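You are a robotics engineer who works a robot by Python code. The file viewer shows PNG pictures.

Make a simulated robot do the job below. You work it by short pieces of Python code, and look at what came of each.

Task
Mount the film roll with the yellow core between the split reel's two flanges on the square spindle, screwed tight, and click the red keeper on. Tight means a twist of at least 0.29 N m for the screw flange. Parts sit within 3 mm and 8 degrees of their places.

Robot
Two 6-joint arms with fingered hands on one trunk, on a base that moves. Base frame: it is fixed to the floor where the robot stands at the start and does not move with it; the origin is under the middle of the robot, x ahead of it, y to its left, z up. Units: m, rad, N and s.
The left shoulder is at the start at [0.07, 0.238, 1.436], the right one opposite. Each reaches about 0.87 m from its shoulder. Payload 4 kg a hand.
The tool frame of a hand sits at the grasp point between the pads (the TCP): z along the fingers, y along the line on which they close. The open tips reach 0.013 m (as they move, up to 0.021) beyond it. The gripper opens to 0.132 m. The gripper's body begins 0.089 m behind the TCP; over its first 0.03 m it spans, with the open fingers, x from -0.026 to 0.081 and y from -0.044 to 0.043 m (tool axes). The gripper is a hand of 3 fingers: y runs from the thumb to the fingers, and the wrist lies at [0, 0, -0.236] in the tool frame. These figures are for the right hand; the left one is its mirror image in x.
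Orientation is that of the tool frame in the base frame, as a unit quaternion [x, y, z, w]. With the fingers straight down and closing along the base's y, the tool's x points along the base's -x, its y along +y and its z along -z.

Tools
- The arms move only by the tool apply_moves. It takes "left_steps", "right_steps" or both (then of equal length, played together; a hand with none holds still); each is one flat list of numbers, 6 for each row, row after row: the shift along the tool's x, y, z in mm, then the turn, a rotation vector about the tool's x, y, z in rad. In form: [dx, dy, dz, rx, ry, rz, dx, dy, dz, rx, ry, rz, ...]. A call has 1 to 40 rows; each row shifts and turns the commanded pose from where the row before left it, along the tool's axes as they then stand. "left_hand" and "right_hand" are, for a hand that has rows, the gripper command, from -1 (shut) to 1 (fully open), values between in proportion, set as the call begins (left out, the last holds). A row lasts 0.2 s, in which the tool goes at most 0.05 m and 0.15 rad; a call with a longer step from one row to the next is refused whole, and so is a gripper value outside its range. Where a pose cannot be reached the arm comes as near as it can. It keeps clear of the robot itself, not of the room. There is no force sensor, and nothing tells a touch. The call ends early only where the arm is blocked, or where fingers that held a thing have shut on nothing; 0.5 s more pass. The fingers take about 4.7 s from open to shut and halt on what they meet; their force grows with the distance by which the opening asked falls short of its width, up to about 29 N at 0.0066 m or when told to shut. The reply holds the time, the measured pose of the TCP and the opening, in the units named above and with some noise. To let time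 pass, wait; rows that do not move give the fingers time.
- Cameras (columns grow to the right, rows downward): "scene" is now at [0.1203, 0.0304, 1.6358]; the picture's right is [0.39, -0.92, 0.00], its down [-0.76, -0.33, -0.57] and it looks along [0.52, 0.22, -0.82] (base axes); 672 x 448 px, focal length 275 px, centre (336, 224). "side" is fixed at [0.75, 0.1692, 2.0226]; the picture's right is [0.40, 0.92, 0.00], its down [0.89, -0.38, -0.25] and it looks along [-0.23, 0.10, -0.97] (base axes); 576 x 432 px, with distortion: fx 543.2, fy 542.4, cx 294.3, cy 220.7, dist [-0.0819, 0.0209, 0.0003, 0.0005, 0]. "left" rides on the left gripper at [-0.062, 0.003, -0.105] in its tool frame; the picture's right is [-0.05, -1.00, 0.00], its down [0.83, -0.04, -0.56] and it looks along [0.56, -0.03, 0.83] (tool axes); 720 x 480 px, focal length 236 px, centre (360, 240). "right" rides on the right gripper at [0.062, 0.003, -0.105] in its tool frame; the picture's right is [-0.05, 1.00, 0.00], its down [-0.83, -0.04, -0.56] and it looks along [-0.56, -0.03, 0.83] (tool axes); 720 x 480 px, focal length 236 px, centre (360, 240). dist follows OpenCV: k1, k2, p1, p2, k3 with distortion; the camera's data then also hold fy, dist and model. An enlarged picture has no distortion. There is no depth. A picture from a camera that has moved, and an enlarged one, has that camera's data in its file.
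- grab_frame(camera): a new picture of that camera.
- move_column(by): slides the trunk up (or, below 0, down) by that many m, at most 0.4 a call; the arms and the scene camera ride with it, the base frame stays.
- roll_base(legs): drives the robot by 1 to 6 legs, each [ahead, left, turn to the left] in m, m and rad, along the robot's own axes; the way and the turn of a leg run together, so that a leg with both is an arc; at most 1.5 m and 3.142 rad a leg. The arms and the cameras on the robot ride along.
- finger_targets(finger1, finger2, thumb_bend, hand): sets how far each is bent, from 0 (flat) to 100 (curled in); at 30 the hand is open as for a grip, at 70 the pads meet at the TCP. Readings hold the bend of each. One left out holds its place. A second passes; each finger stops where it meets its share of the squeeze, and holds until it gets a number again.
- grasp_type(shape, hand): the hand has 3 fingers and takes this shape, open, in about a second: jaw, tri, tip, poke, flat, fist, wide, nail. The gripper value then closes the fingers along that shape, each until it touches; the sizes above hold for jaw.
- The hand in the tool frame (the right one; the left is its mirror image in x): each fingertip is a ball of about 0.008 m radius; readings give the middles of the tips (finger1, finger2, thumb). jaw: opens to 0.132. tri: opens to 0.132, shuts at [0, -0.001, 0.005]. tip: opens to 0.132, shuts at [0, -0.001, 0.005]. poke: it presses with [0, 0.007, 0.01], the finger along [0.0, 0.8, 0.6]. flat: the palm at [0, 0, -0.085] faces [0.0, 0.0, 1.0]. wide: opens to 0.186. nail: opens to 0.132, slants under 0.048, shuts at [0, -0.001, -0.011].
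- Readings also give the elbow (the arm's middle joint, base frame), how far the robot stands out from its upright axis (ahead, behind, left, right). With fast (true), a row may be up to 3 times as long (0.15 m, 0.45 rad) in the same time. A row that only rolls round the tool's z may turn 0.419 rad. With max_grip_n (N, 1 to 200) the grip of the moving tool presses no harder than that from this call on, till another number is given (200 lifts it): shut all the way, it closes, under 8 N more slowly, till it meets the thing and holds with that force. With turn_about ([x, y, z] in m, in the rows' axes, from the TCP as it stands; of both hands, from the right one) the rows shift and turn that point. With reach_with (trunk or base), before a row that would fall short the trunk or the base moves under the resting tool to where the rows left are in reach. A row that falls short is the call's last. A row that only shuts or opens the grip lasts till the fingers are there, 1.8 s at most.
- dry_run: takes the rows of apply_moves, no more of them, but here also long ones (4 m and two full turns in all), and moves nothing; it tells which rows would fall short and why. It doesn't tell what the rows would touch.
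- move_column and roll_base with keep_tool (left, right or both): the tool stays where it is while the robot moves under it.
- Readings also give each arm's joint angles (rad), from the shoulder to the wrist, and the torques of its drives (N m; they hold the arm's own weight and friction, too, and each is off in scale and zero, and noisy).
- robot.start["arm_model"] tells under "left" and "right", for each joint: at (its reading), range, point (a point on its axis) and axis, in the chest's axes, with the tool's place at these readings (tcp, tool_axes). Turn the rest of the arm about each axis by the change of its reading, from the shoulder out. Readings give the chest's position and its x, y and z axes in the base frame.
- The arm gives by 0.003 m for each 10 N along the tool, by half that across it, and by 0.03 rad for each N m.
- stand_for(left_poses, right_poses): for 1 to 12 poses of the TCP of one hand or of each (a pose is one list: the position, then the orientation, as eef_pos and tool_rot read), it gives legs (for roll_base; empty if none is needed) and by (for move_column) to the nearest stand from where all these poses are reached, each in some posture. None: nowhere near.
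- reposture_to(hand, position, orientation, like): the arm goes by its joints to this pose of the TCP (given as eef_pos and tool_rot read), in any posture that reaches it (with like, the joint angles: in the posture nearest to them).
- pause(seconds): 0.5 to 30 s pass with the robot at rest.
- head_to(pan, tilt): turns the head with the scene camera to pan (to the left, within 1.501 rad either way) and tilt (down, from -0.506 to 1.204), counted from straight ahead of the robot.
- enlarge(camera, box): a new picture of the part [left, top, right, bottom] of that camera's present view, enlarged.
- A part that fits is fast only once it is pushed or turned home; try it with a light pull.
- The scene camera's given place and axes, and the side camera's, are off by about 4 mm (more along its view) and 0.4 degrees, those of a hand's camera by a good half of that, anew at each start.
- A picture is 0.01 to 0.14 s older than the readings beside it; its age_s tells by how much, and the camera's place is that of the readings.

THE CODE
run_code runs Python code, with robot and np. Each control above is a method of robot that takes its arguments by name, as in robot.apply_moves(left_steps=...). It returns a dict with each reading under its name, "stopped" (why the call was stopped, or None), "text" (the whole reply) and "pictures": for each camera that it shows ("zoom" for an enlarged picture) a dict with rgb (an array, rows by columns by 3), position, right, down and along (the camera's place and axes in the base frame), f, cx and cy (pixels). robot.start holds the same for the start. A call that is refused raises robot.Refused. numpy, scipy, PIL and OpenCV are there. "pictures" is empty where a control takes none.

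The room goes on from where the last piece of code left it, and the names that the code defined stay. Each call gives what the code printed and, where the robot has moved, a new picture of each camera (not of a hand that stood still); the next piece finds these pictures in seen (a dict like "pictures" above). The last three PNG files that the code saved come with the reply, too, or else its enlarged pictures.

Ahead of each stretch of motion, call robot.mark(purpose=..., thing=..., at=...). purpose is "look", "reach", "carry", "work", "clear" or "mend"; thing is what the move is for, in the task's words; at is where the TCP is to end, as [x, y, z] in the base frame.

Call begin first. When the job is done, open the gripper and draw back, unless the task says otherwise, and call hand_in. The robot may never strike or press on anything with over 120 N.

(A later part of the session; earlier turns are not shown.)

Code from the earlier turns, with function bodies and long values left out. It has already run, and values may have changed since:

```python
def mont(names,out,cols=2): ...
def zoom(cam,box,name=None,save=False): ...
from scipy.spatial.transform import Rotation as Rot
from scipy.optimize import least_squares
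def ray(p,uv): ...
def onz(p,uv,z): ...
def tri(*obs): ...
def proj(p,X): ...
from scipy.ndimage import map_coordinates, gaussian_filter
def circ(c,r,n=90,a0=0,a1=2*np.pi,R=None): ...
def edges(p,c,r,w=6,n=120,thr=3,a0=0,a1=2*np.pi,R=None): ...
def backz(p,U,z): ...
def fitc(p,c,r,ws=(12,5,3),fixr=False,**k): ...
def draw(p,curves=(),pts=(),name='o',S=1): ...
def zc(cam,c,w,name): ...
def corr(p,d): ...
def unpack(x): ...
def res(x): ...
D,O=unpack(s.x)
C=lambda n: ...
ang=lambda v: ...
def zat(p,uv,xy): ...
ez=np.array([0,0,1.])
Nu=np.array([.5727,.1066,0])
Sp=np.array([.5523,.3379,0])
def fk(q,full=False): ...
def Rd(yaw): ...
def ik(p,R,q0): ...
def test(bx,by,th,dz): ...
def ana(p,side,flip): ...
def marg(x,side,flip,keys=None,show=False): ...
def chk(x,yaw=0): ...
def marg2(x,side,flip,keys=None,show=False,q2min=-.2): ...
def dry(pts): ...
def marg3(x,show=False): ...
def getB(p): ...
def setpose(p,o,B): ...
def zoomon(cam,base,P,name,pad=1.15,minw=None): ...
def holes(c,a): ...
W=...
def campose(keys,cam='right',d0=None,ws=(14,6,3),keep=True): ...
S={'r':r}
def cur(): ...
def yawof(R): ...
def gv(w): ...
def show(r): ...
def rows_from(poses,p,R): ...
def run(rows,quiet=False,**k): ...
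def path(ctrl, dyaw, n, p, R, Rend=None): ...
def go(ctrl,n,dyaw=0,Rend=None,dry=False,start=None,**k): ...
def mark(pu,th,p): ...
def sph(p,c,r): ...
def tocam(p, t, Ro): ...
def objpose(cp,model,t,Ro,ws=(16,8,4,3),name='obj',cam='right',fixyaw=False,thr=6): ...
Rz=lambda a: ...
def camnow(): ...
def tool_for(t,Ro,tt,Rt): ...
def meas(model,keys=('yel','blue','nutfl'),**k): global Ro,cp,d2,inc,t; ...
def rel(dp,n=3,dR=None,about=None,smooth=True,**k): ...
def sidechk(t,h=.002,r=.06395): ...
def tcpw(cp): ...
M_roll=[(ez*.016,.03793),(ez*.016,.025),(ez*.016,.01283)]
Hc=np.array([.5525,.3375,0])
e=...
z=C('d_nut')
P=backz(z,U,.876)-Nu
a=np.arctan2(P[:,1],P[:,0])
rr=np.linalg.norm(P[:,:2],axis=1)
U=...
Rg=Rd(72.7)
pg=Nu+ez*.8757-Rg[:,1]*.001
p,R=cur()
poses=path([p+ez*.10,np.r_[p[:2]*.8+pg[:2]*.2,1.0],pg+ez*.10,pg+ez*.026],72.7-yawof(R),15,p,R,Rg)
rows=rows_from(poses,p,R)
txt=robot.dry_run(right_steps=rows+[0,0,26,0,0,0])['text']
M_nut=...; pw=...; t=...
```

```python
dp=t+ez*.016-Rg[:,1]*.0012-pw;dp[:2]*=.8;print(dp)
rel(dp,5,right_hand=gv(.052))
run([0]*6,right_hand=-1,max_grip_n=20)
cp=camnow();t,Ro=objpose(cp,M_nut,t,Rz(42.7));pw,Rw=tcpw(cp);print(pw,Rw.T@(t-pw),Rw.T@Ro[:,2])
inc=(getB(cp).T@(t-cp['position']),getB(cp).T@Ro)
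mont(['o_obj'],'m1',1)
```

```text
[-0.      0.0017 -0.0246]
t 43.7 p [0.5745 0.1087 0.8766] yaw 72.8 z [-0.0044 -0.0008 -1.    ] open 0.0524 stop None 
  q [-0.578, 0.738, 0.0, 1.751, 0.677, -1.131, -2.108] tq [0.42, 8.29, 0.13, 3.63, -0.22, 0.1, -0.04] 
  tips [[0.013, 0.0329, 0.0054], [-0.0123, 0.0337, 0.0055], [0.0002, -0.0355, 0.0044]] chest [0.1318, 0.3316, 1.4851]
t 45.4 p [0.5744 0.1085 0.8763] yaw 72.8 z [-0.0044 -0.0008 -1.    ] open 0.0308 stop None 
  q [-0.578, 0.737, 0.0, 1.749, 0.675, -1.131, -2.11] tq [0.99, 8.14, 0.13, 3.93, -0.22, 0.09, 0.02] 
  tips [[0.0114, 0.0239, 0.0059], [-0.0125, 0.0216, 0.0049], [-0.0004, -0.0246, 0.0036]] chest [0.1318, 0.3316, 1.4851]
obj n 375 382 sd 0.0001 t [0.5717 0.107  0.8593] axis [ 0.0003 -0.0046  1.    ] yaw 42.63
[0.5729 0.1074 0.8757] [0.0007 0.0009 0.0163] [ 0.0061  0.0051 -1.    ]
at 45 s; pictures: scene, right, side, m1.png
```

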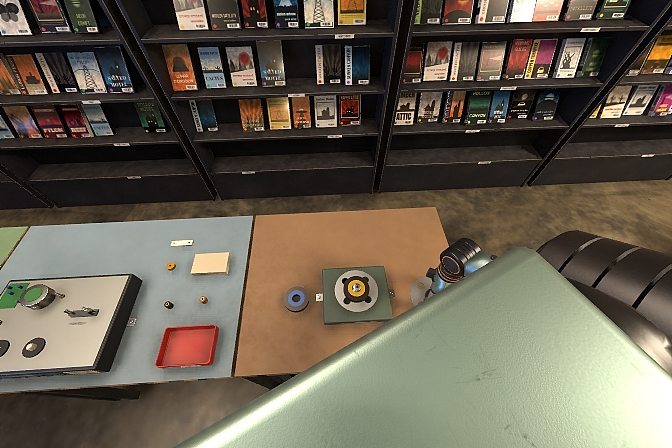

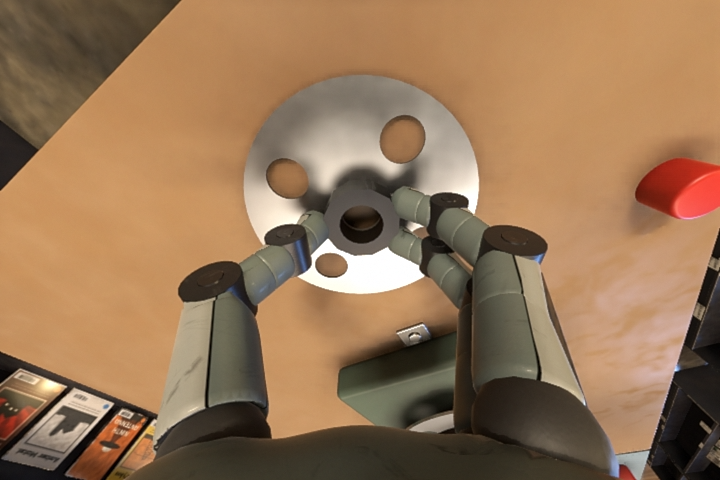

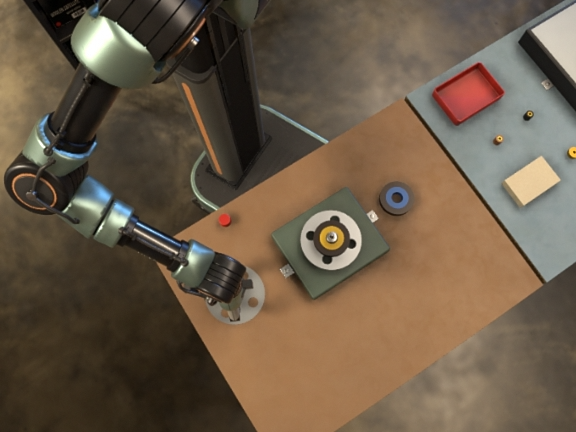

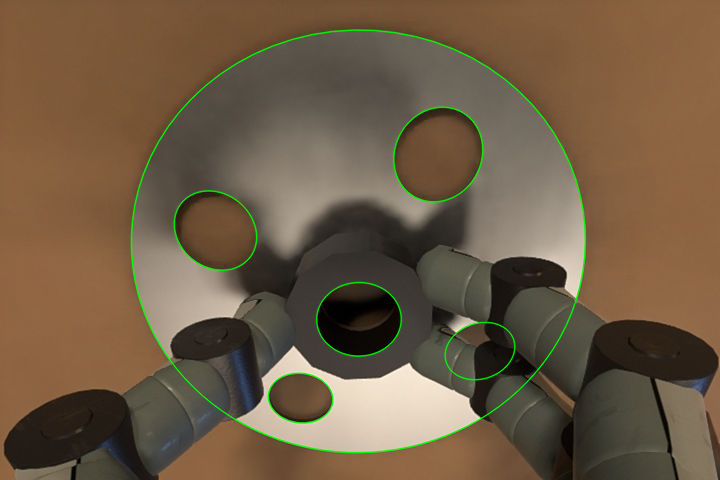

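```python
del W['nutfl']
p,R=cur();dy=108-yawof(R)
pt,Rt=tool_for(t+np.array([.001,.001,.0007]),np.eye(3),Hc+ez*.955,Rz(dy))
ctrl=[np.r_[p[:2],.98],np.r_[pt[:2]*.8+p[:2]*.2,1.04],pt+ez*.025,pt]
print(np.array([a for a,b in path(ctrl,dy,14,p,R)]))
rows=rows_from(path(ctrl,dy,14,p,R),p,R);txt=robot.dry_run(right_steps=rows)['text'];print(txt)
if txt.startswith('every'):
    mark('carry','screw flange',pt-ez*.026)
    run(rows)
    cp=camnow();t,Ro=objpose(cp,M_nut,cp['position']+getB(cp)@inc[0],getB(cp)@inc[1]);pw,Rw=tcpw(cp);print(pw,Rw.T@(t-pw),Rw.T@Ro[:,2])
    sidechk(t)
    mont(['o_obj','dchk'],'m1')
```

```text
[[0.5744 0.1087 0.8823]
 [0.5741 0.1117 0.8984]
 [0.5732 0.1219 0.9213]
 [0.5713 0.1426 0.9466]
 [0.5685 0.1735 0.9703]
 [0.5651 0.2111 0.9887]
 [0.5616 0.2496 0.9995]
 [0.5586 0.2835 1.0025]
 [0.5562 0.3093 0.9992]
 [0.5547 0.3258 0.992 ]
 [0.5539 0.3345 0.9839]
 [0.5536 0.338  0.9771]
 [0.5535 0.3388 0.9727]
 [0.5535 0.3389 0.9713]]
every row is in reach
right fingertips at the last pose, as now bent (base frame): [[0.534, 0.319, 0.967], [0.528, 0.342, 0.967], [0.577, 0.346, 0.968]]
t 48.8 p [0.5523 0.3387 0.9719] yaw 108.1 z [ 0.0032 -0.0023 -1.    ] open 0.0302 stop None 
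  q [-0.19, -0.017, 0.0, 1.997, -0.019, -1.803, -2.868] tq [5.65, 1.04, 0.06, 5.94, -0.04, 0.08, 0.05] 
  tips [[0.0114, 0.0239, 0.0059], [-0.0125, 0.0216, 0.0049], [0.0002, -0.0235, 0.004]] chest [0.1302, 0.3341, 1.4842]
obj n 337 359 sd 0.00011 t [0.5529 0.3368 0.9548] axis [-0.0077 -0.0076  0.9999] yaw 78.08
[0.5537 0.3379 0.9711] [0.0008 0.0011 0.0163] [ 0.0077  0.0109 -0.9999]
  side [ 0.001  -0.0012  0.9568]
at 49 s; pictures: scene, right, side, m1.png
```

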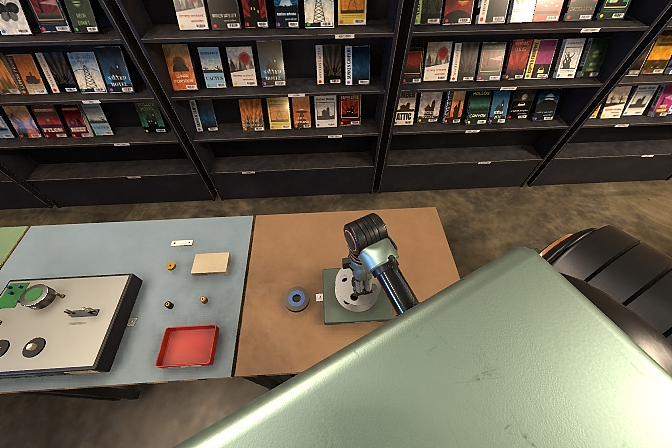

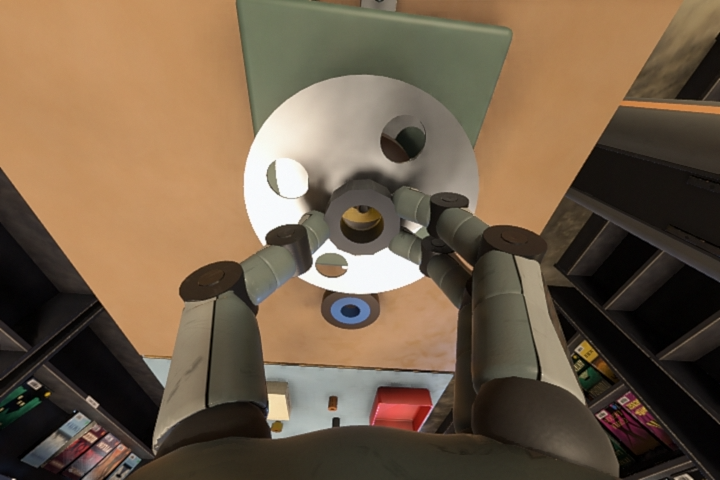

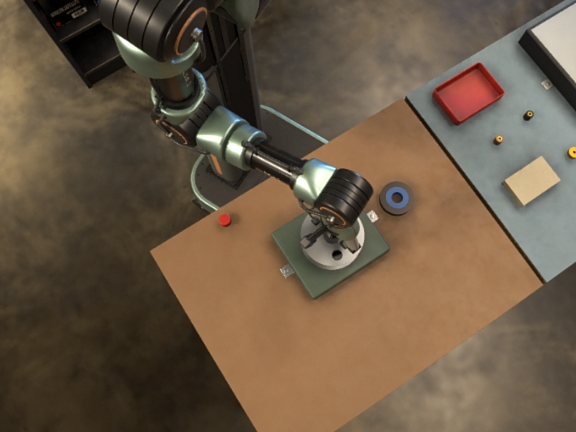

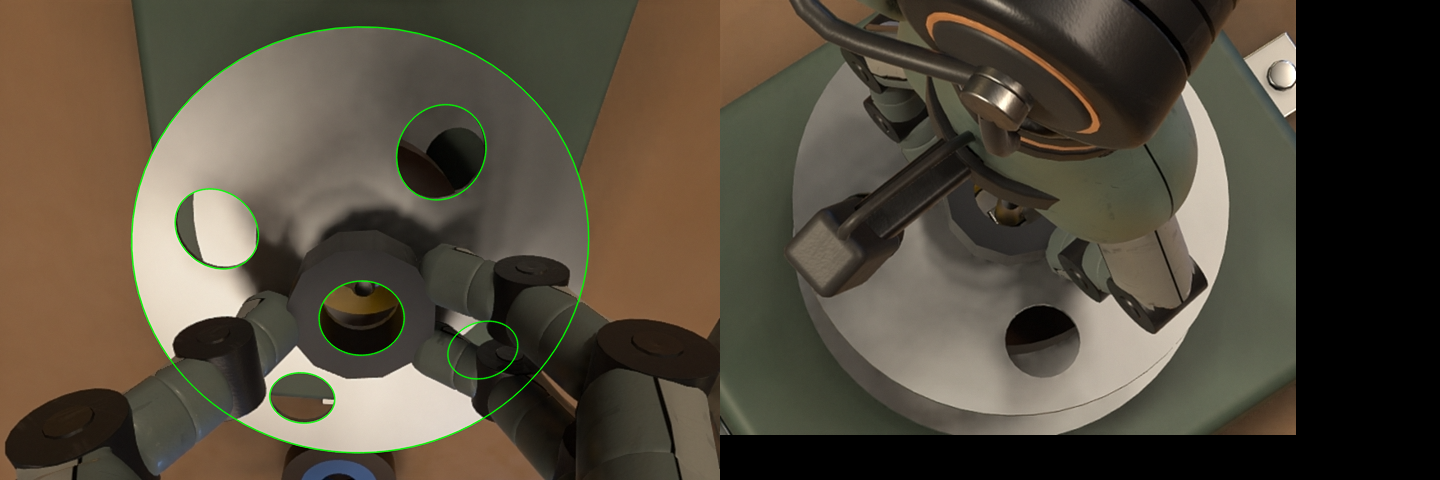

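```python
inc=(getB(cp).T@(t-cp['position']),getB(cp).T@Ro)
def level(Ro): return Rot.from_rotvec(np.cross(Ro[:,2],ez)).as_matrix()
rel([-.0005,.0005,.9335-t[2]],5,dR=level(Ro),about=t)
W['tip']=[(Sp+ez*.9492+[-.0001,-.0001,0],.00275)]
def campose2(keys=('tip','blue'),ws=(14,7,4,3)):
    b=camnow();o0,B0=b['position'],getB(b);o,B=o0,B0
    zs={k:zoomon('right',b,circ(*W[k][0]),'z_'+k) for k in keys};zs={k:v for k,v in zs.items() if v is not None}
    x=np.zeros(6)
    for w in ws:
        E=[(k,c,r,edges(setpose(zs[k],o,B),c,r,w if r>.005 else w/2+1,n=120 if r>.015 else 60,thr=4)) for k in zs for c,r in W[k]]
        def f(x):
            B2=Rot.from_rotvec(x[3:]).as_matrix()@B0
            return np.r_[np.concatenate([np.linalg.norm(backz(setpose(zs[k],o0+x[:3],B2),U,c[2])[:,:2]-c[:2],axis=1)-r for k,c,r,U in E if len(U)]),x[:3]*.2,x[3:]*.1]
        s=least_squares(f,x,loss='cauchy',f_scale=.0003*w/4,x_scale=1e-3);x=s.x
        o=o0+x[:3];B=Rot.from_rotvec(x[3:]).as_matrix()@B0
    print('cam corr',x,[(k,len(U)) for k,c,r,U in E],s.fun.std().round(5))
    for k in zs:draw(setpose(zs[k],o,B),[circ(c,r) for c,r in W[k]],name='o_'+k)
    return setpose(b,o,B)
def meas2(model,keys=('tip','blue'),**k):
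    global cp,t,Ro,inc
    cp=campose2(keys)
    t,Ro=objpose(cp,model,cp['position']+getB(cp)@inc[0],getB(cp)@inc[1],**k)
    new=(getB(cp).T@(t-cp['position']),getB(cp).T@Ro);pw,Rw=tcpw(cp)
    print('  err',t-Hc,'slip',getB(cp)@(new[0]-inc[0]),Rot.from_matrix(inc[1].T@new[1]).as_rotvec(),'in tool',Rw.T@(t-pw),Rw.T@Ro[:,2]);inc=new
meas2(M_nut);sidechk(t)
mont(['o_obj','dchk','o_tip','o_blue'],'m1')
```

```text
t 50.3 p [0.553  0.3377 0.9509] yaw 108.1 z [-0.0078 -0.0141 -0.9999] open 0.0302 stop None 
  q [-0.19, -0.023, 0.0, 1.927, -0.028, -1.749, -2.869] tq [4.67, 0.03, 0.19, 6.41, -0.17, 0.03, -0.01] 
  tips [[0.0114, 0.0239, 0.0059], [-0.0125, 0.0216, 0.0049], [0.0002, -0.0235, 0.004]] chest [0.1302, 0.3339, 1.4842]
cam corr [ 0.0005 -0.0001  0.0001  0.0015 -0.001  -0.0006] [('tip', 60), ('blue', 120)] 6e-05
obj n 315 335 sd 0.00011 t [0.5528 0.3366 0.9336] axis [-0.0013  0.0036  1.    ] yaw 78.12
  err [ 0.0003 -0.0009  0.9336] slip [ 0. -0. -0.] [-0.      0.0011  0.0003] in tool [0.0008 0.0011 0.0163] [ 0.0068  0.0104 -0.9999]
  side [ 0.0006 -0.0014  0.9356]
at 50 s; pictures: scene, right, side, m1.png
```

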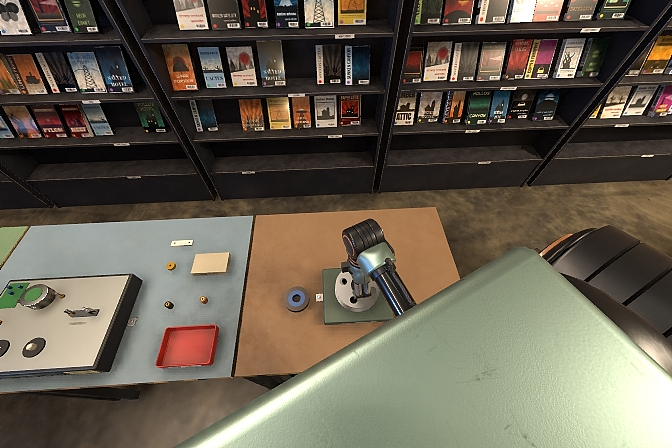

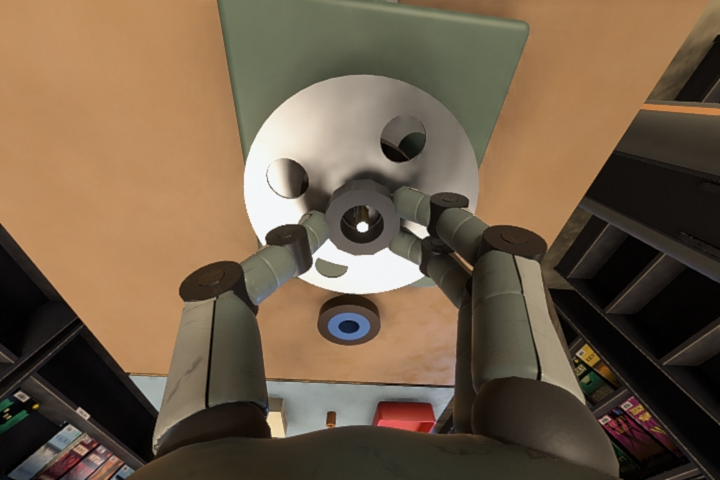

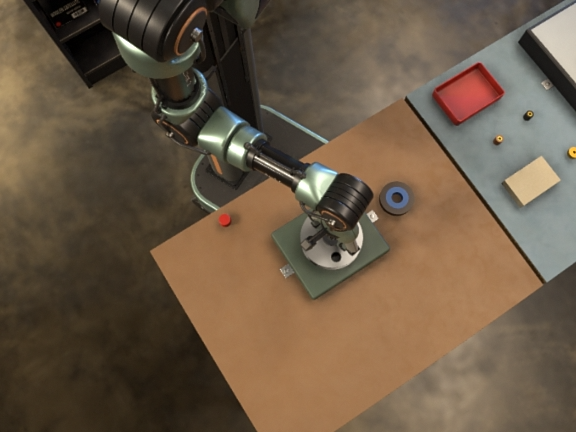

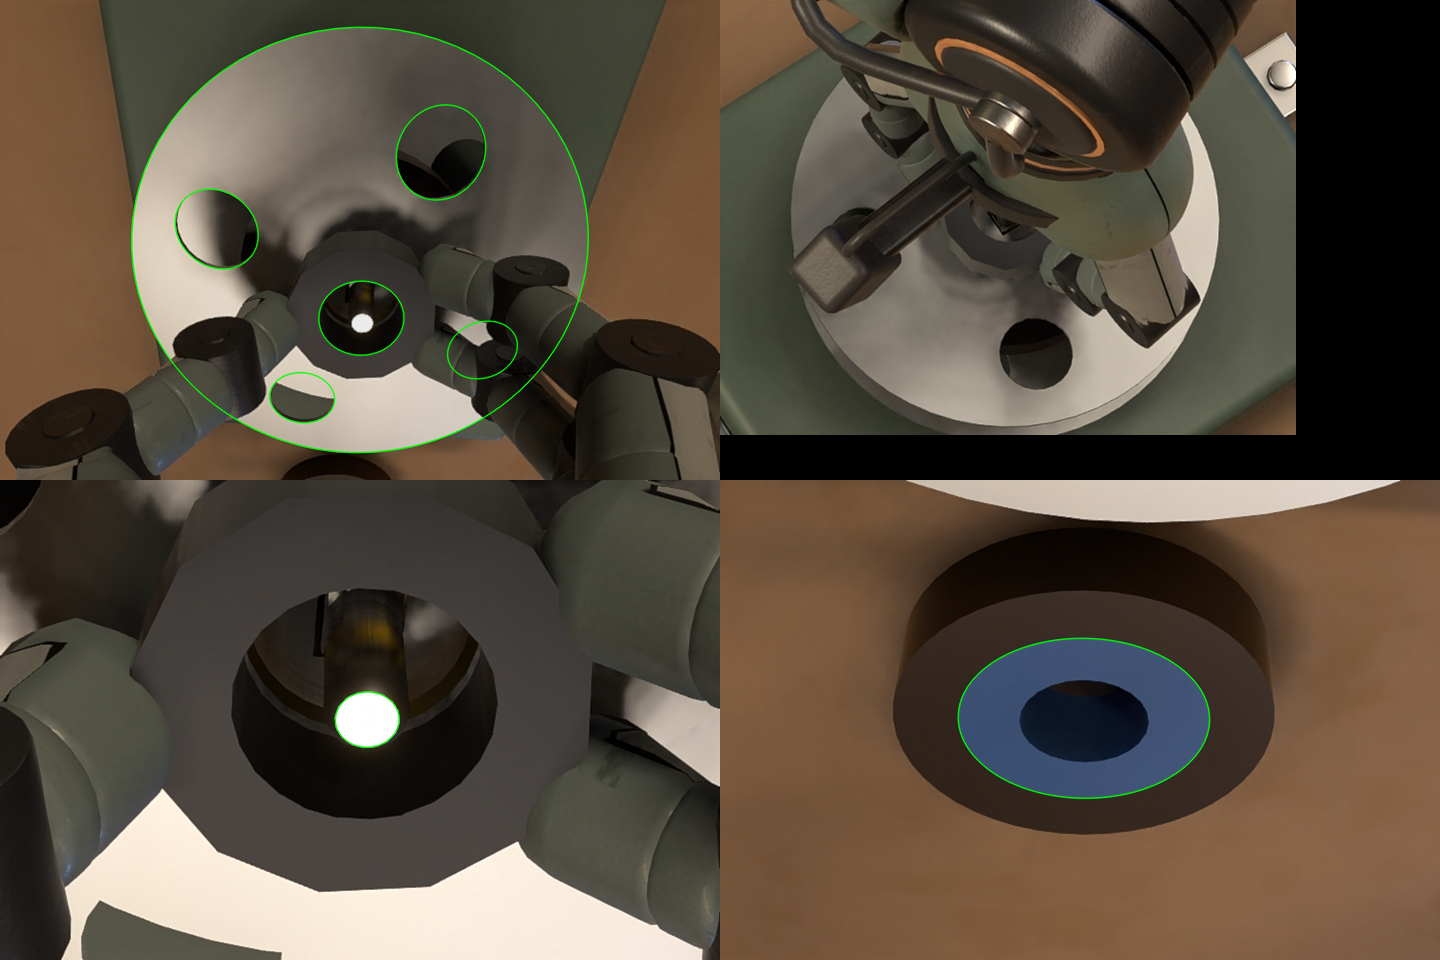

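```python
rel([-.0003,.0008,-.0022],2)
meas2(M_nut);e=Hc-t
if np.linalg.norm(e[:2])<.0006:
    rel([e[0]*.6,e[1]*.6,-.005],4)
    meas2(M_nut);sidechk(t)
mont(['o_obj','o_tip'],'m1')
```

```text
t 50.9 p [0.5536 0.3401 0.9477] yaw 108.1 z [-0.0078 -0.0141 -0.9999] open 0.0302 stop None 
  q [-0.188, -0.03, 0.0, 1.918, -0.035, -1.74, -2.871] tq [4.77, 0.04, 0.1, 6.03, -0.22, 0.1, -0.05] 
  tips [[0.0114, 0.0239, 0.0059], [-0.0125, 0.0216, 0.0049], [0.0002, -0.0235, 0.004]] chest [0.1303, 0.3341, 1.4842]
cam corr [-0.0004 -0.0005  0.0007  0.002  -0.0006 -0.008 ] [('tip', 12), ('blue', 120)] 0.0001
obj n 319 338 sd 0.00011 t [0.5512 0.3383 0.9315] axis [-0.0007  0.002   1.    ] yaw 77.66
  err [-0.0013  0.0008  0.9315] slip [ 0. -0.  0.] [ 0.0002 -0.0016 -0.0003] in tool [0.0008 0.0011 0.0163] [ 0.0082  0.011  -0.9999]
at 51 s; pictures: scene, side, m1.png
```

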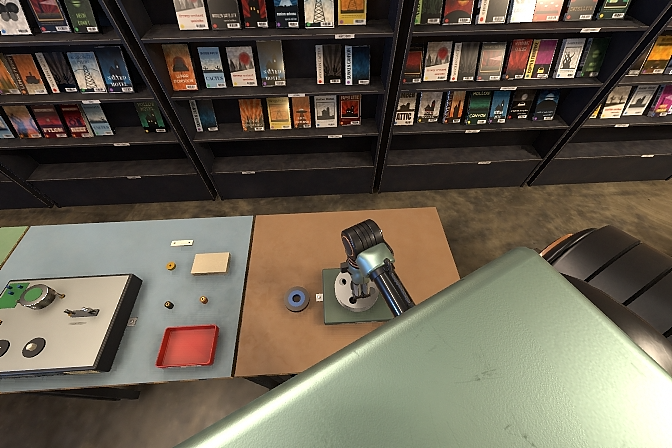

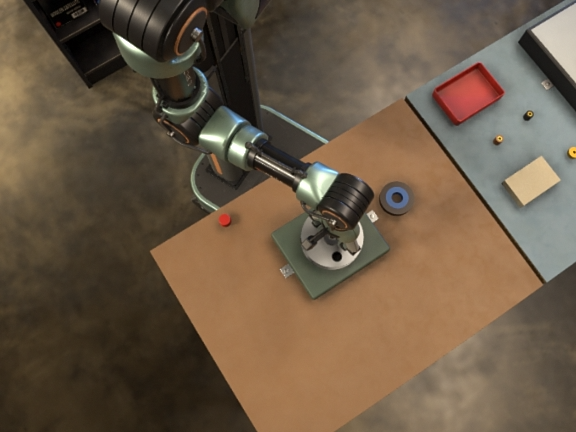

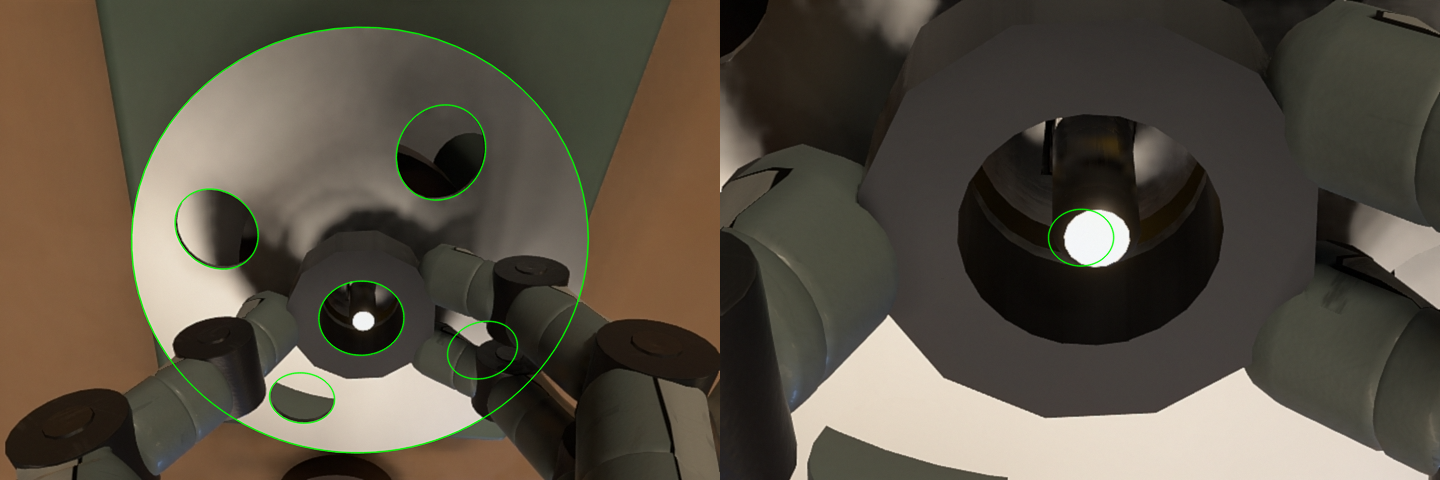

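```python
def search(p,c,r,rad=30):
    im=gaussian_filter(np.sqrt(p['rgb'].astype(float).mean(2)),1.5);gy,gx=np.gradient(im)
    U=proj(p,circ(c,r,48));N=U-U.mean(0);N/=np.linalg.norm(N,axis=1)[:,None]
    g=np.arange(-rad,rad+1);DX,DY=np.meshgrid(g,g);X=U[:,0,None,None]+DX-.5;Y=U[:,1,None,None]+DY-.5
    v=map_coordinates(gx,[Y,X],order=1)*N[:,0,None,None]+map_coordinates(gy,[Y,X],order=1)*N[:,1,None,None]
    sc=np.sqrt(abs(v)).sum(0);i=np.unravel_index(sc.argmax(),sc.shape)
    return onz(p,proj(p,c)+[DX[i],DY[i]],c[2])
def campose2(keys=('tip','blue')):
    b=camnow();o0,B0=b['position'],getB(b)
    zs={k:zoomon('right',b,circ(*W[k][0]),'z_'+k) for k in keys};zs={k:setpose(v,o0,B0) for k,v in zs.items() if v is not None}
    E=[]
    for k in zs:
        for c,r in W[k]:
            try:
                c2=search(zs[k],c,r);c2,rr,U,sd_=fitc(zs[k],c2,r,ws=(4,3),fixr=r<.005,n=120 if r>.015 else 60,thr=3)
                if len(U)>30:E.append((k,c,r,U))
            except Exception as ex:print(k,'not found')
    def f(x):
        B2=Rot.from_rotvec(x[3:]).as_matrix()@B0
        return np.concatenate([np.linalg.norm(backz(setpose(zs[k],o0+x[:3],B2),U,c[2])[:,:2]-c[:2],axis=1)-r for k,c,r,U in E]+[x[:3]*.2,x[3:]*.1])
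    s=least_squares(f,np.zeros(6),x_scale=1e-3);x=s.x
    o=o0+x[:3];B=Rot.from_rotvec(x[3:]).as_matrix()@B0
    print('cam corr',x,[(k,len(U)) for k,c,r,U in E],s.fun.std().round(5))
    for k in zs:draw(setpose(zs[k],o,B),[circ(c,r) for c,r in W[k]],name='o_'+k)
    return setpose(b,o,B)
meas2(M_nut);sidechk(t)
mont(['o_obj','o_tip'],'m1')
```

```text
cam corr [ 0.0013 -0.0001  0.0005  0.0023 -0.0008 -0.0005] [('tip', 60), ('blue', 120)] 6e-05
obj n 320 337 sd 0.00011 t [0.5525 0.3386 0.9313] axis [-0.0007  0.0023  1.    ] yaw 78.11
  err [0.     0.0011 0.9313] slip [-0.  0. -0.] [0.0002 0.0006 0.0004] in tool [0.0008 0.0011 0.0163] [ 0.0078  0.0106 -0.9999]
  side [0.0003 0.0006 0.9333]
at 51 s; pictures: m1.png
```

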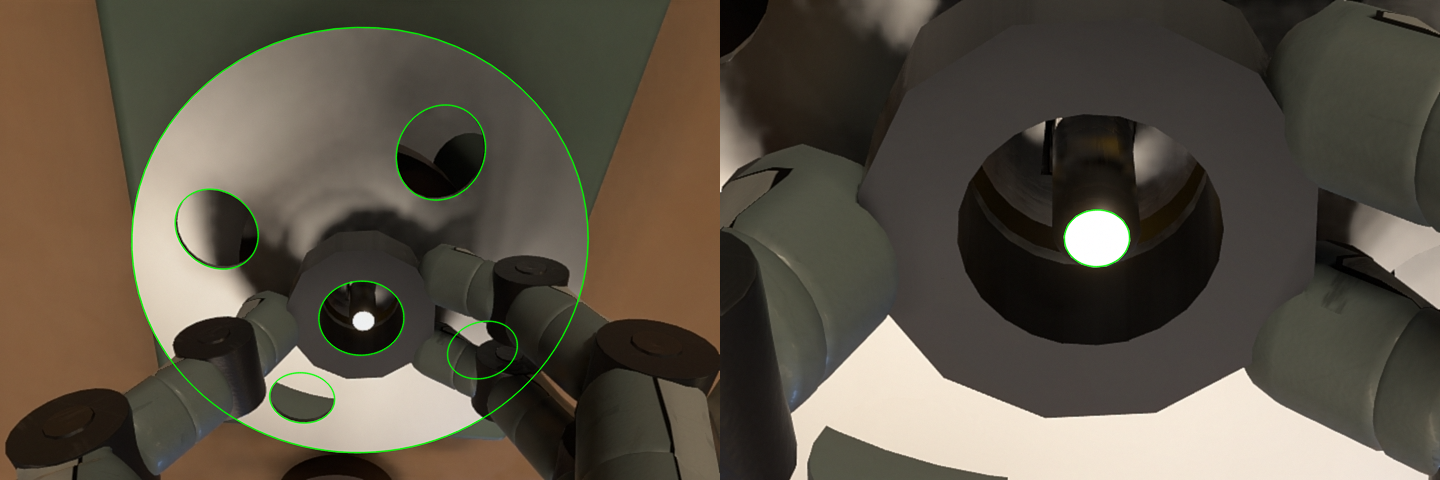

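```python
rel([0,-.0005,-.0008],1)
meas2(M_nut);e=Hc-t;sidechk(t)
if np.linalg.norm(e[:2])<.0007:
    rel([e[0]*.4,e[1]*.4,-.004],4)
    meas2(M_nut);sidechk(t)
mont(['o_obj','o_tip'],'m1')
```

```text
t 51.4 p [0.5526 0.3384 0.9486] yaw 108.1 z [-0.0082 -0.0113 -0.9999] open 0.0302 stop None 
  q [-0.188, -0.026, 0.0, 1.916, -0.031, -1.738, -2.869] tq [5.53, 0.91, 0.22, 5.84, -0.05, -0.05, 0.02] 
  tips [[0.0114, 0.0239, 0.0059], [-0.0125, 0.0216, 0.0049], [0.0002, -0.0235, 0.004]] chest [0.1302, 0.3339, 1.4842]
cam corr [ 0.0015  0.0007 -0.0004  0.0001 -0.0009 -0.0006] [('tip', 60), ('blue', 120)] 6e-05
obj n 321 339 sd 0.00011 t [0.5526 0.3377 0.9304] axis [-0.0012  0.0037  1.    ] yaw 78.12
  err [0.0001 0.0002 0.9304] slip [-0. -0. -0.] [-0.0006  0.0009  0.0001] in tool [0.0008 0.0011 0.0163] [ 0.0067  0.0106 -0.9999]
  side [ 0.0001 -0.0003  0.9324]
t 52.6 p [0.5526 0.3377 0.9442] yaw 108.1 z [-0.007  -0.0097 -0.9999] open 0.0302 stop None 
  q [-0.194, -0.023, 0.0, 1.909, -0.028, -1.724, -2.868] tq [3.85, 1.08, 0.19, 5.49, -0.38, -0.32, 0.0] 
  tips [[0.0114, 0.0239, 0.0059], [-0.0125, 0.0216, 0.0049], [0.0002, -0.0235, 0.004]] chest [0.1303, 0.3344, 1.4842]
cam corr [-0.0002  0.0002 -0.0005 -0.0002  0.0006  0.0001] [('tip', 60), ('blue', 120)] 5e-05
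obj n 333 356 sd 0.00011 t [0.5519 0.3374 0.9267] axis [-0.0012 -0.0061  1.    ] yaw 78.15
  err [-0.0006 -0.0001  0.9267] slip [ 0.      0.0002 -0.    ] [ 0.0023 -0.0073  0.0005] in tool [0.0006 0.001  0.0163] [ 0.0142  0.0122 -0.9998]
  side [-0.0003 -0.0007  0.9287]
at 53 s; pictures: scene, right, side, m1.png
```

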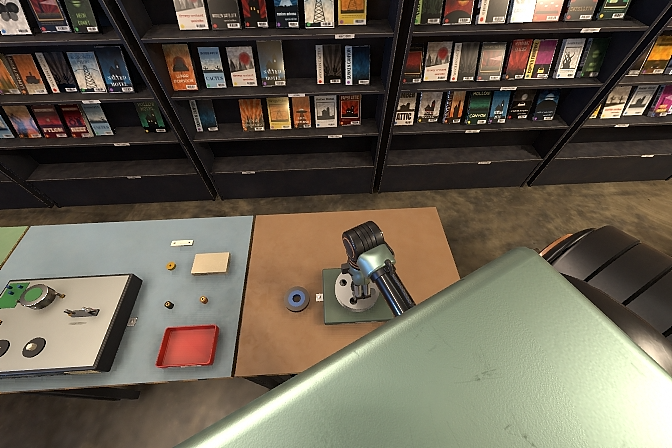

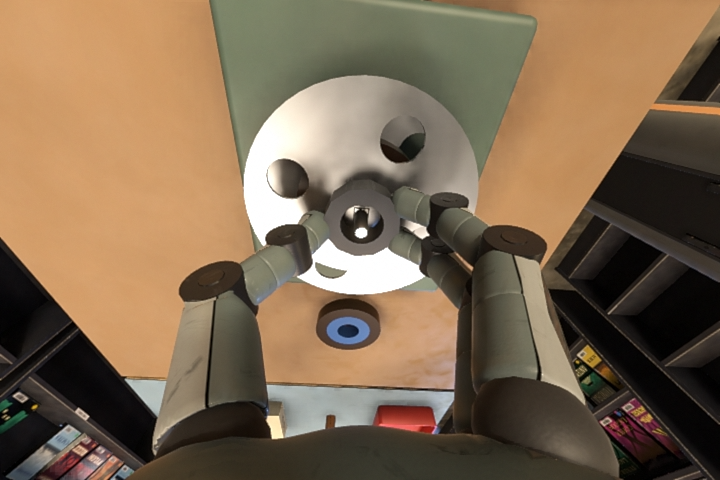

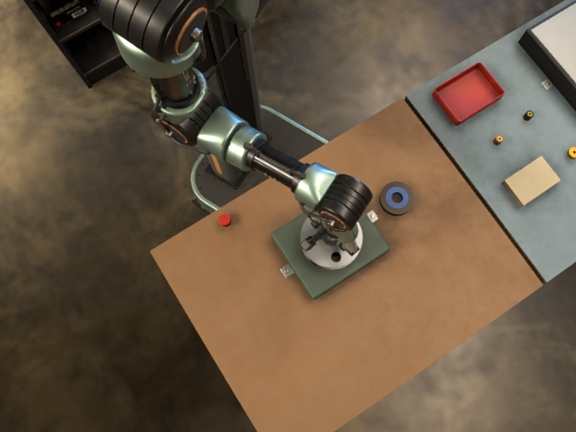

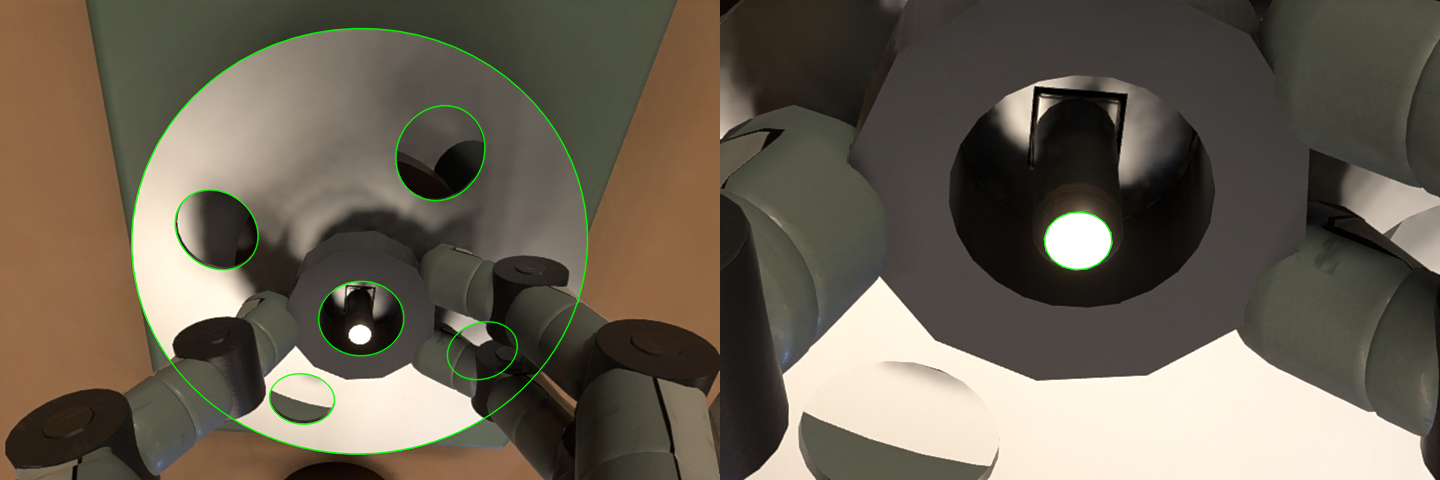

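```python
axt=np.array([-.007,-.0105,1.]);axt/=np.linalg.norm(axt);ctr=np.array([.0006,.001,.0163])
def screw(angle,feed,n,**k):
    rv=axt*angle/n;Q=Rot.from_rotvec(rv).as_matrix();sh=(ctr-Q@ctr+axt*feed/n)*1000
    return run((list(sh)+list(rv))*n,**k)
mark('work','screw flange',Hc+ez*.9365)
screw(1.45,.0012,10)
meas2(M_nut);sidechk(t)
mont(['o_obj','o_tip'],'m1')
```

```text
t 54.9 p [0.554  0.3368 0.9439] yaw 25.1 z [-0.0033  0.0054 -1.    ] open 0.0298 stop None 
  q [-0.202, -0.005, 0.0, 1.916, 0.0, -1.712, -1.408] tq [1.85, 0.06, 0.15, 5.34, -0.04, -1.35, 0.03] 
  tips [[0.0114, 0.0239, 0.0059], [-0.0125, 0.0216, 0.0049], [0.0002, -0.0235, 0.004]] chest [0.1321, 0.3329, 1.4858]
cam corr [-0.     -0.0012  0.0001 -0.0019  0.0004  0.0021] [('tip', 60), ('blue', 110)] 5e-05
obj n 345 360 sd 0.0001 t [0.5522 0.3378 0.9261] axis [-0.0021 -0.0015  1.    ] yaw -4.39
  err [-0.0003  0.0003  0.9261] slip [ 0.0002  0.0002 -0.0001] [0.0016 0.0097 0.0097] in tool [0.0003 0.0012 0.0165] [ 0.0066  0.006  -1.    ]
  side [-0.0001 -0.      0.9281]
at 55 s; pictures: scene, right, side, m1.png
```

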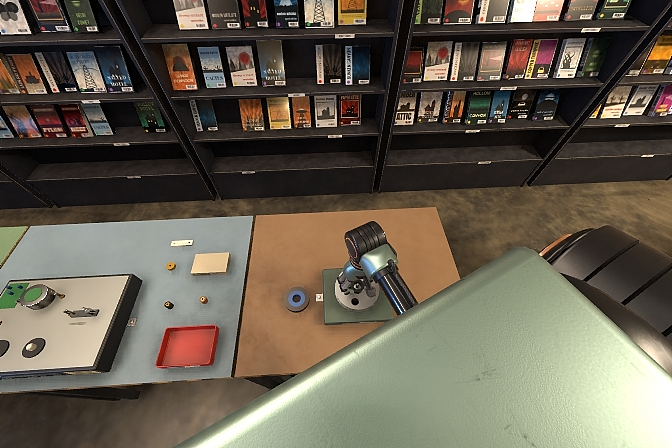

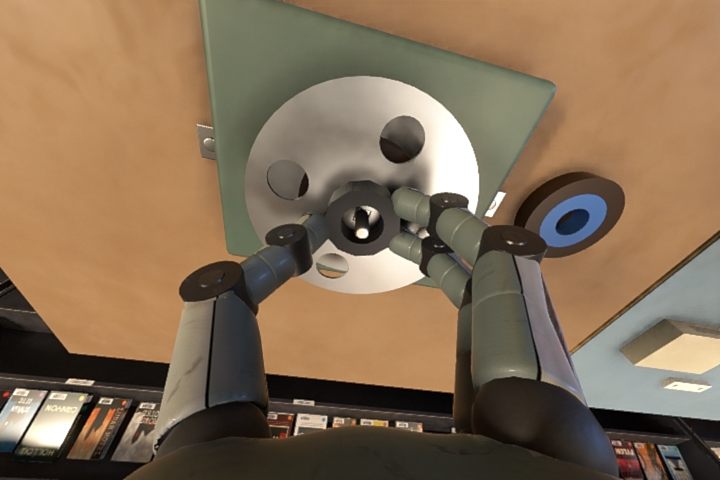

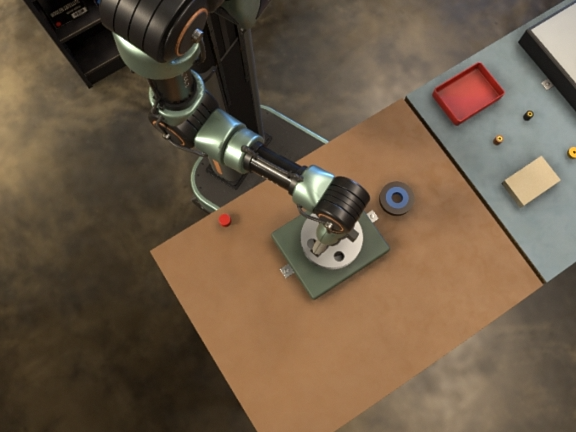

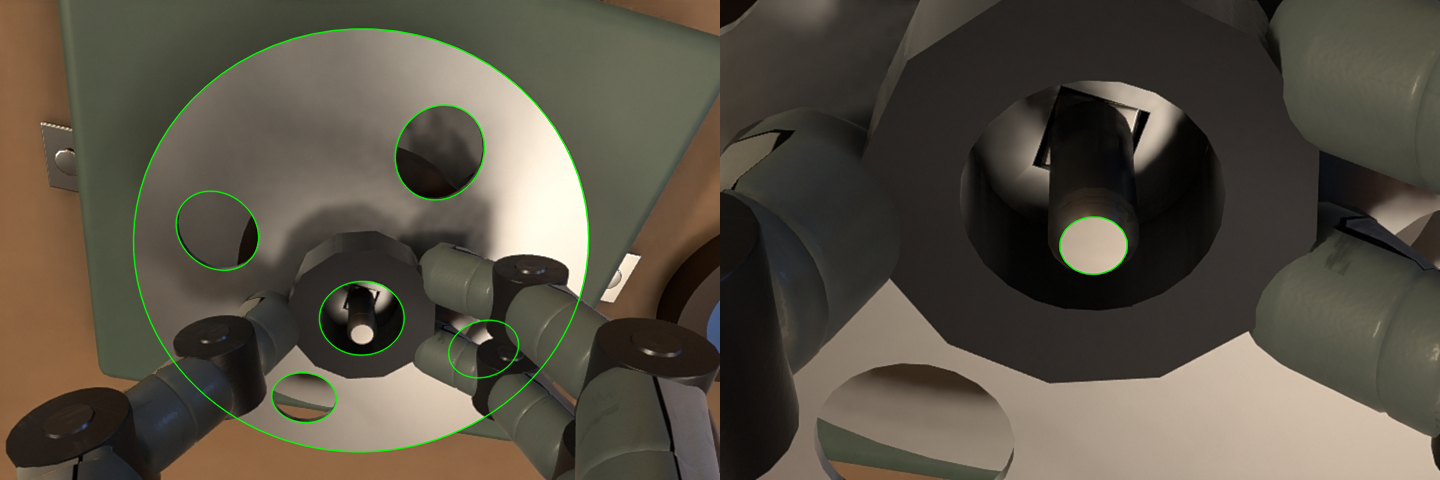

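```python
hd=np.array([np.cos(.6),np.sin(.6),0]);lf=np.array([-np.sin(.6),np.cos(.6),0])
def force():
    # force of the hand on the part, (ahead,left,up) in robot axes, rough, for the pose over the spindle
    tq=np.array(S['r']['right_joint torques'])-np.array([4.8,.65,0,6.1,-.13,.05,0])
    fr=tq[5]/.245;fl=tq[4]/.245;fz=(tq[3]-fr*.22)/.31
    print('  F ahead %.1f side %.1f up %.1f  (q1 check %.1f, q2 %.1f) twist %.2f'%(fr,fl,fz,tq[0]-fr*.55-fz*.285,tq[1],tq[6]));return fr,fl,fz
def screw(angle,feed,n,dw=(0,0,0),**k):
    p,R=cur();rv=axt*angle/n;Q=Rot.from_rotvec(rv).as_matrix();rows=[]
    for i in range(n):
        rows+=list((ctr-Q@ctr+axt*feed/n+R.T@np.array(dw)/n)*1000)+list(rv);R=R@Q
    return run(rows,**k)
force()
axt=np.array([-.007,-.008,1.]);axt/=np.linalg.norm(axt);ctr=np.array([.0003,.001,.0163])
screw(1.49,.0009,10,dw=hd*.0007);force()
meas2(M_nut);sidechk(t)
mont(['o_obj','o_tip'],'m1')
```

```text
F ahead -5.7 side 0.4 up 1.6  (q1 check -0.3, q2 -0.6) twist 0.03
t 57.3 p [0.5525 0.3356 0.9425] yaw -60.4 z [ 0.0078  0.0094 -0.9999] open 0.0296 stop None 
  q [-0.216, -0.007, 0.0, 1.925, -0.003, -1.695, 0.079] tq [4.81, -0.46, 0.16, 5.92, 0.49, -0.03, 0.05] 
  tips [[0.0114, 0.0239, 0.0059], [-0.0125, 0.0216, 0.0049], [0.0002, -0.0235, 0.004]] chest [0.1306, 0.3329, 1.4847]
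  F ahead -0.3 side 2.5 up -0.3  (q1 check 0.3, q2 -1.1) twist 0.05
cam corr [-0.0008  0.0005  0.0003  0.0001  0.0002 -0.0001] [('tip', 59)] 4e-05
obj n 331 341 sd 0.0001 t [0.5524 0.3374 0.9249] axis [-0.0005  0.0006  1.    ] yaw -90.03
  err [-0.0001 -0.0001  0.9249] slip [-0.0001  0.0002  0.    ] [-0.0055 -0.002  -0.0022] in tool [0.0005 0.0012 0.0164] [ 0.0056  0.0118 -0.9999]
  side [-0.0002  0.0001  0.9269]
at 57 s; pictures: scene, right, side, m1.png
```

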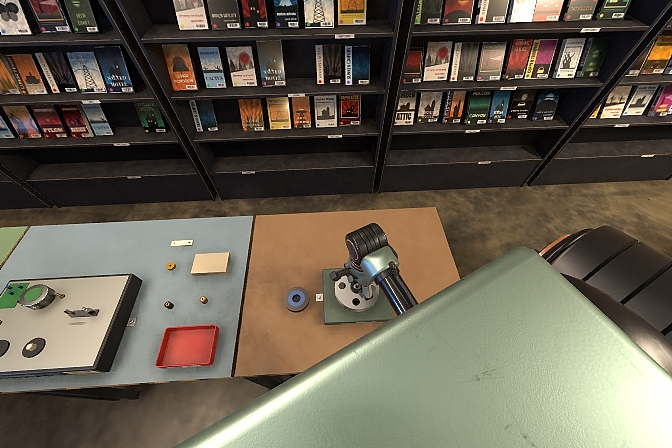

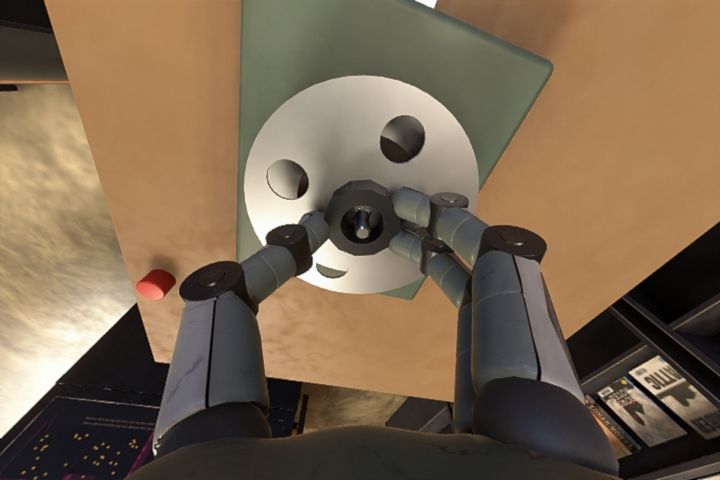

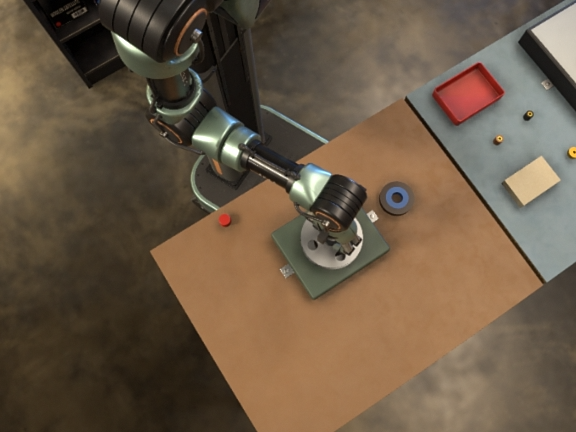

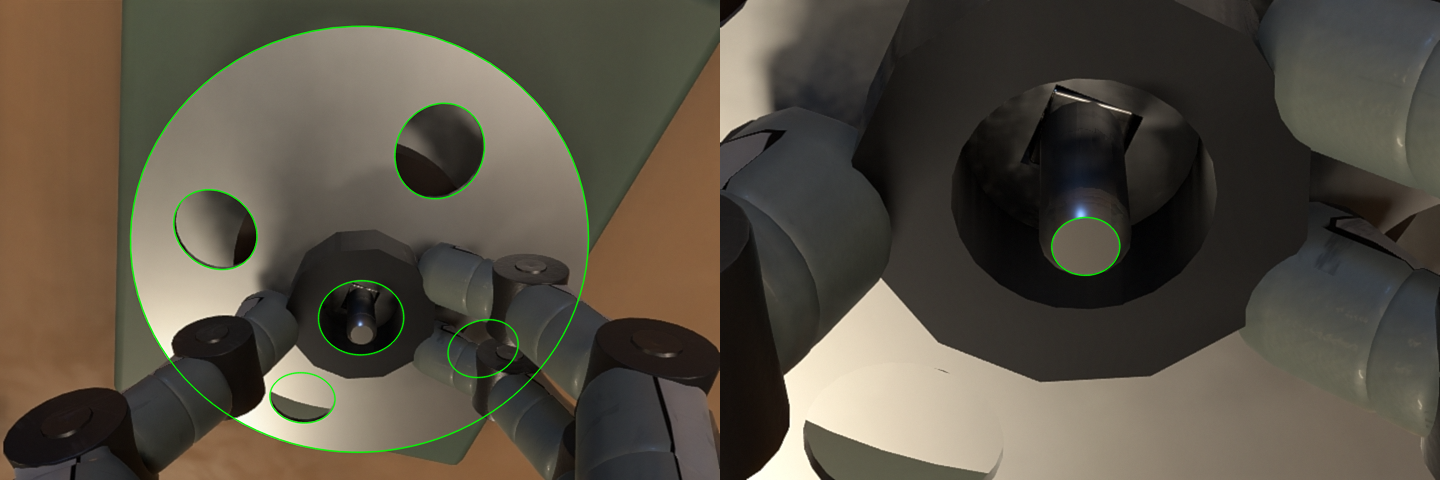

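```python
def nutz():
    # height of screw flange's underside from the spindle tip seen by the hand camera, xy from the side camera
    z=corr(zc('side',(332,237),84,'dchk'),D['d']);c=fitc(z,t+ez*.002,.06395,fixr=True,ws=(8,4,3))[0]-[.0001,.0001,0]
    o=cp['position'];T_=W['tip'][0][0];v=T_-o;u=v[:2]/np.linalg.norm(v[:2])
    s=((c-t)[:2]@u)/np.linalg.norm(v[:2]);print('  nut z',round(t[2]+s*v[2],5),'side',c-Sp);return t[2]+s*v[2]
nutz()
screw(2.8,.0018,19);force()
meas2(M_nut);nutz()
mont(['o_obj','o_tip'],'m1')
```

```text
nut z 0.92582 side [-0.0003 -0.      0.9269]
t 61.6 p [0.5514 0.3385 0.9408] yaw 138.9 z [-0.0028 -0.0075 -1.    ] open 0.0296 stop None 
  q [-0.195, -0.024, 0.0, 1.901, -0.028, -1.712, 2.878] tq [6.68, 0.67, 0.19, 6.68, -0.19, 0.6, 0.05] 
  tips [[0.0114, 0.0239, 0.0059], [-0.0125, 0.0216, 0.0049], [0.0002, -0.0235, 0.004]] chest [0.1288, 0.3332, 1.4845]
  F ahead 2.2 side -0.2 up 0.3  (q1 check 0.6, q2 0.0) twist 0.05
cam corr [ 0.0009 -0.0006 -0.0003  0.0006 -0.0005 -0.0011] [('tip', 60), ('blue', 66)] 5e-05
obj n 353 360 sd 0.00011 t [0.5521 0.3378 0.9243] axis [ 0.0018 -0.0003  1.    ] yaw 109.28
  err [-0.0004  0.0003  0.9243] slip [ 0.0001 -0.0001  0.    ] [ 0.0025  0.0028 -0.0005] in tool [0.0006 0.0012 0.0164] [ 0.0044  0.0082 -1.    ]
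  nut z 0.9243 side [-0.0001 -0.0001  0.9263]
at 62 s; pictures: scene, right, side, m1.png
```

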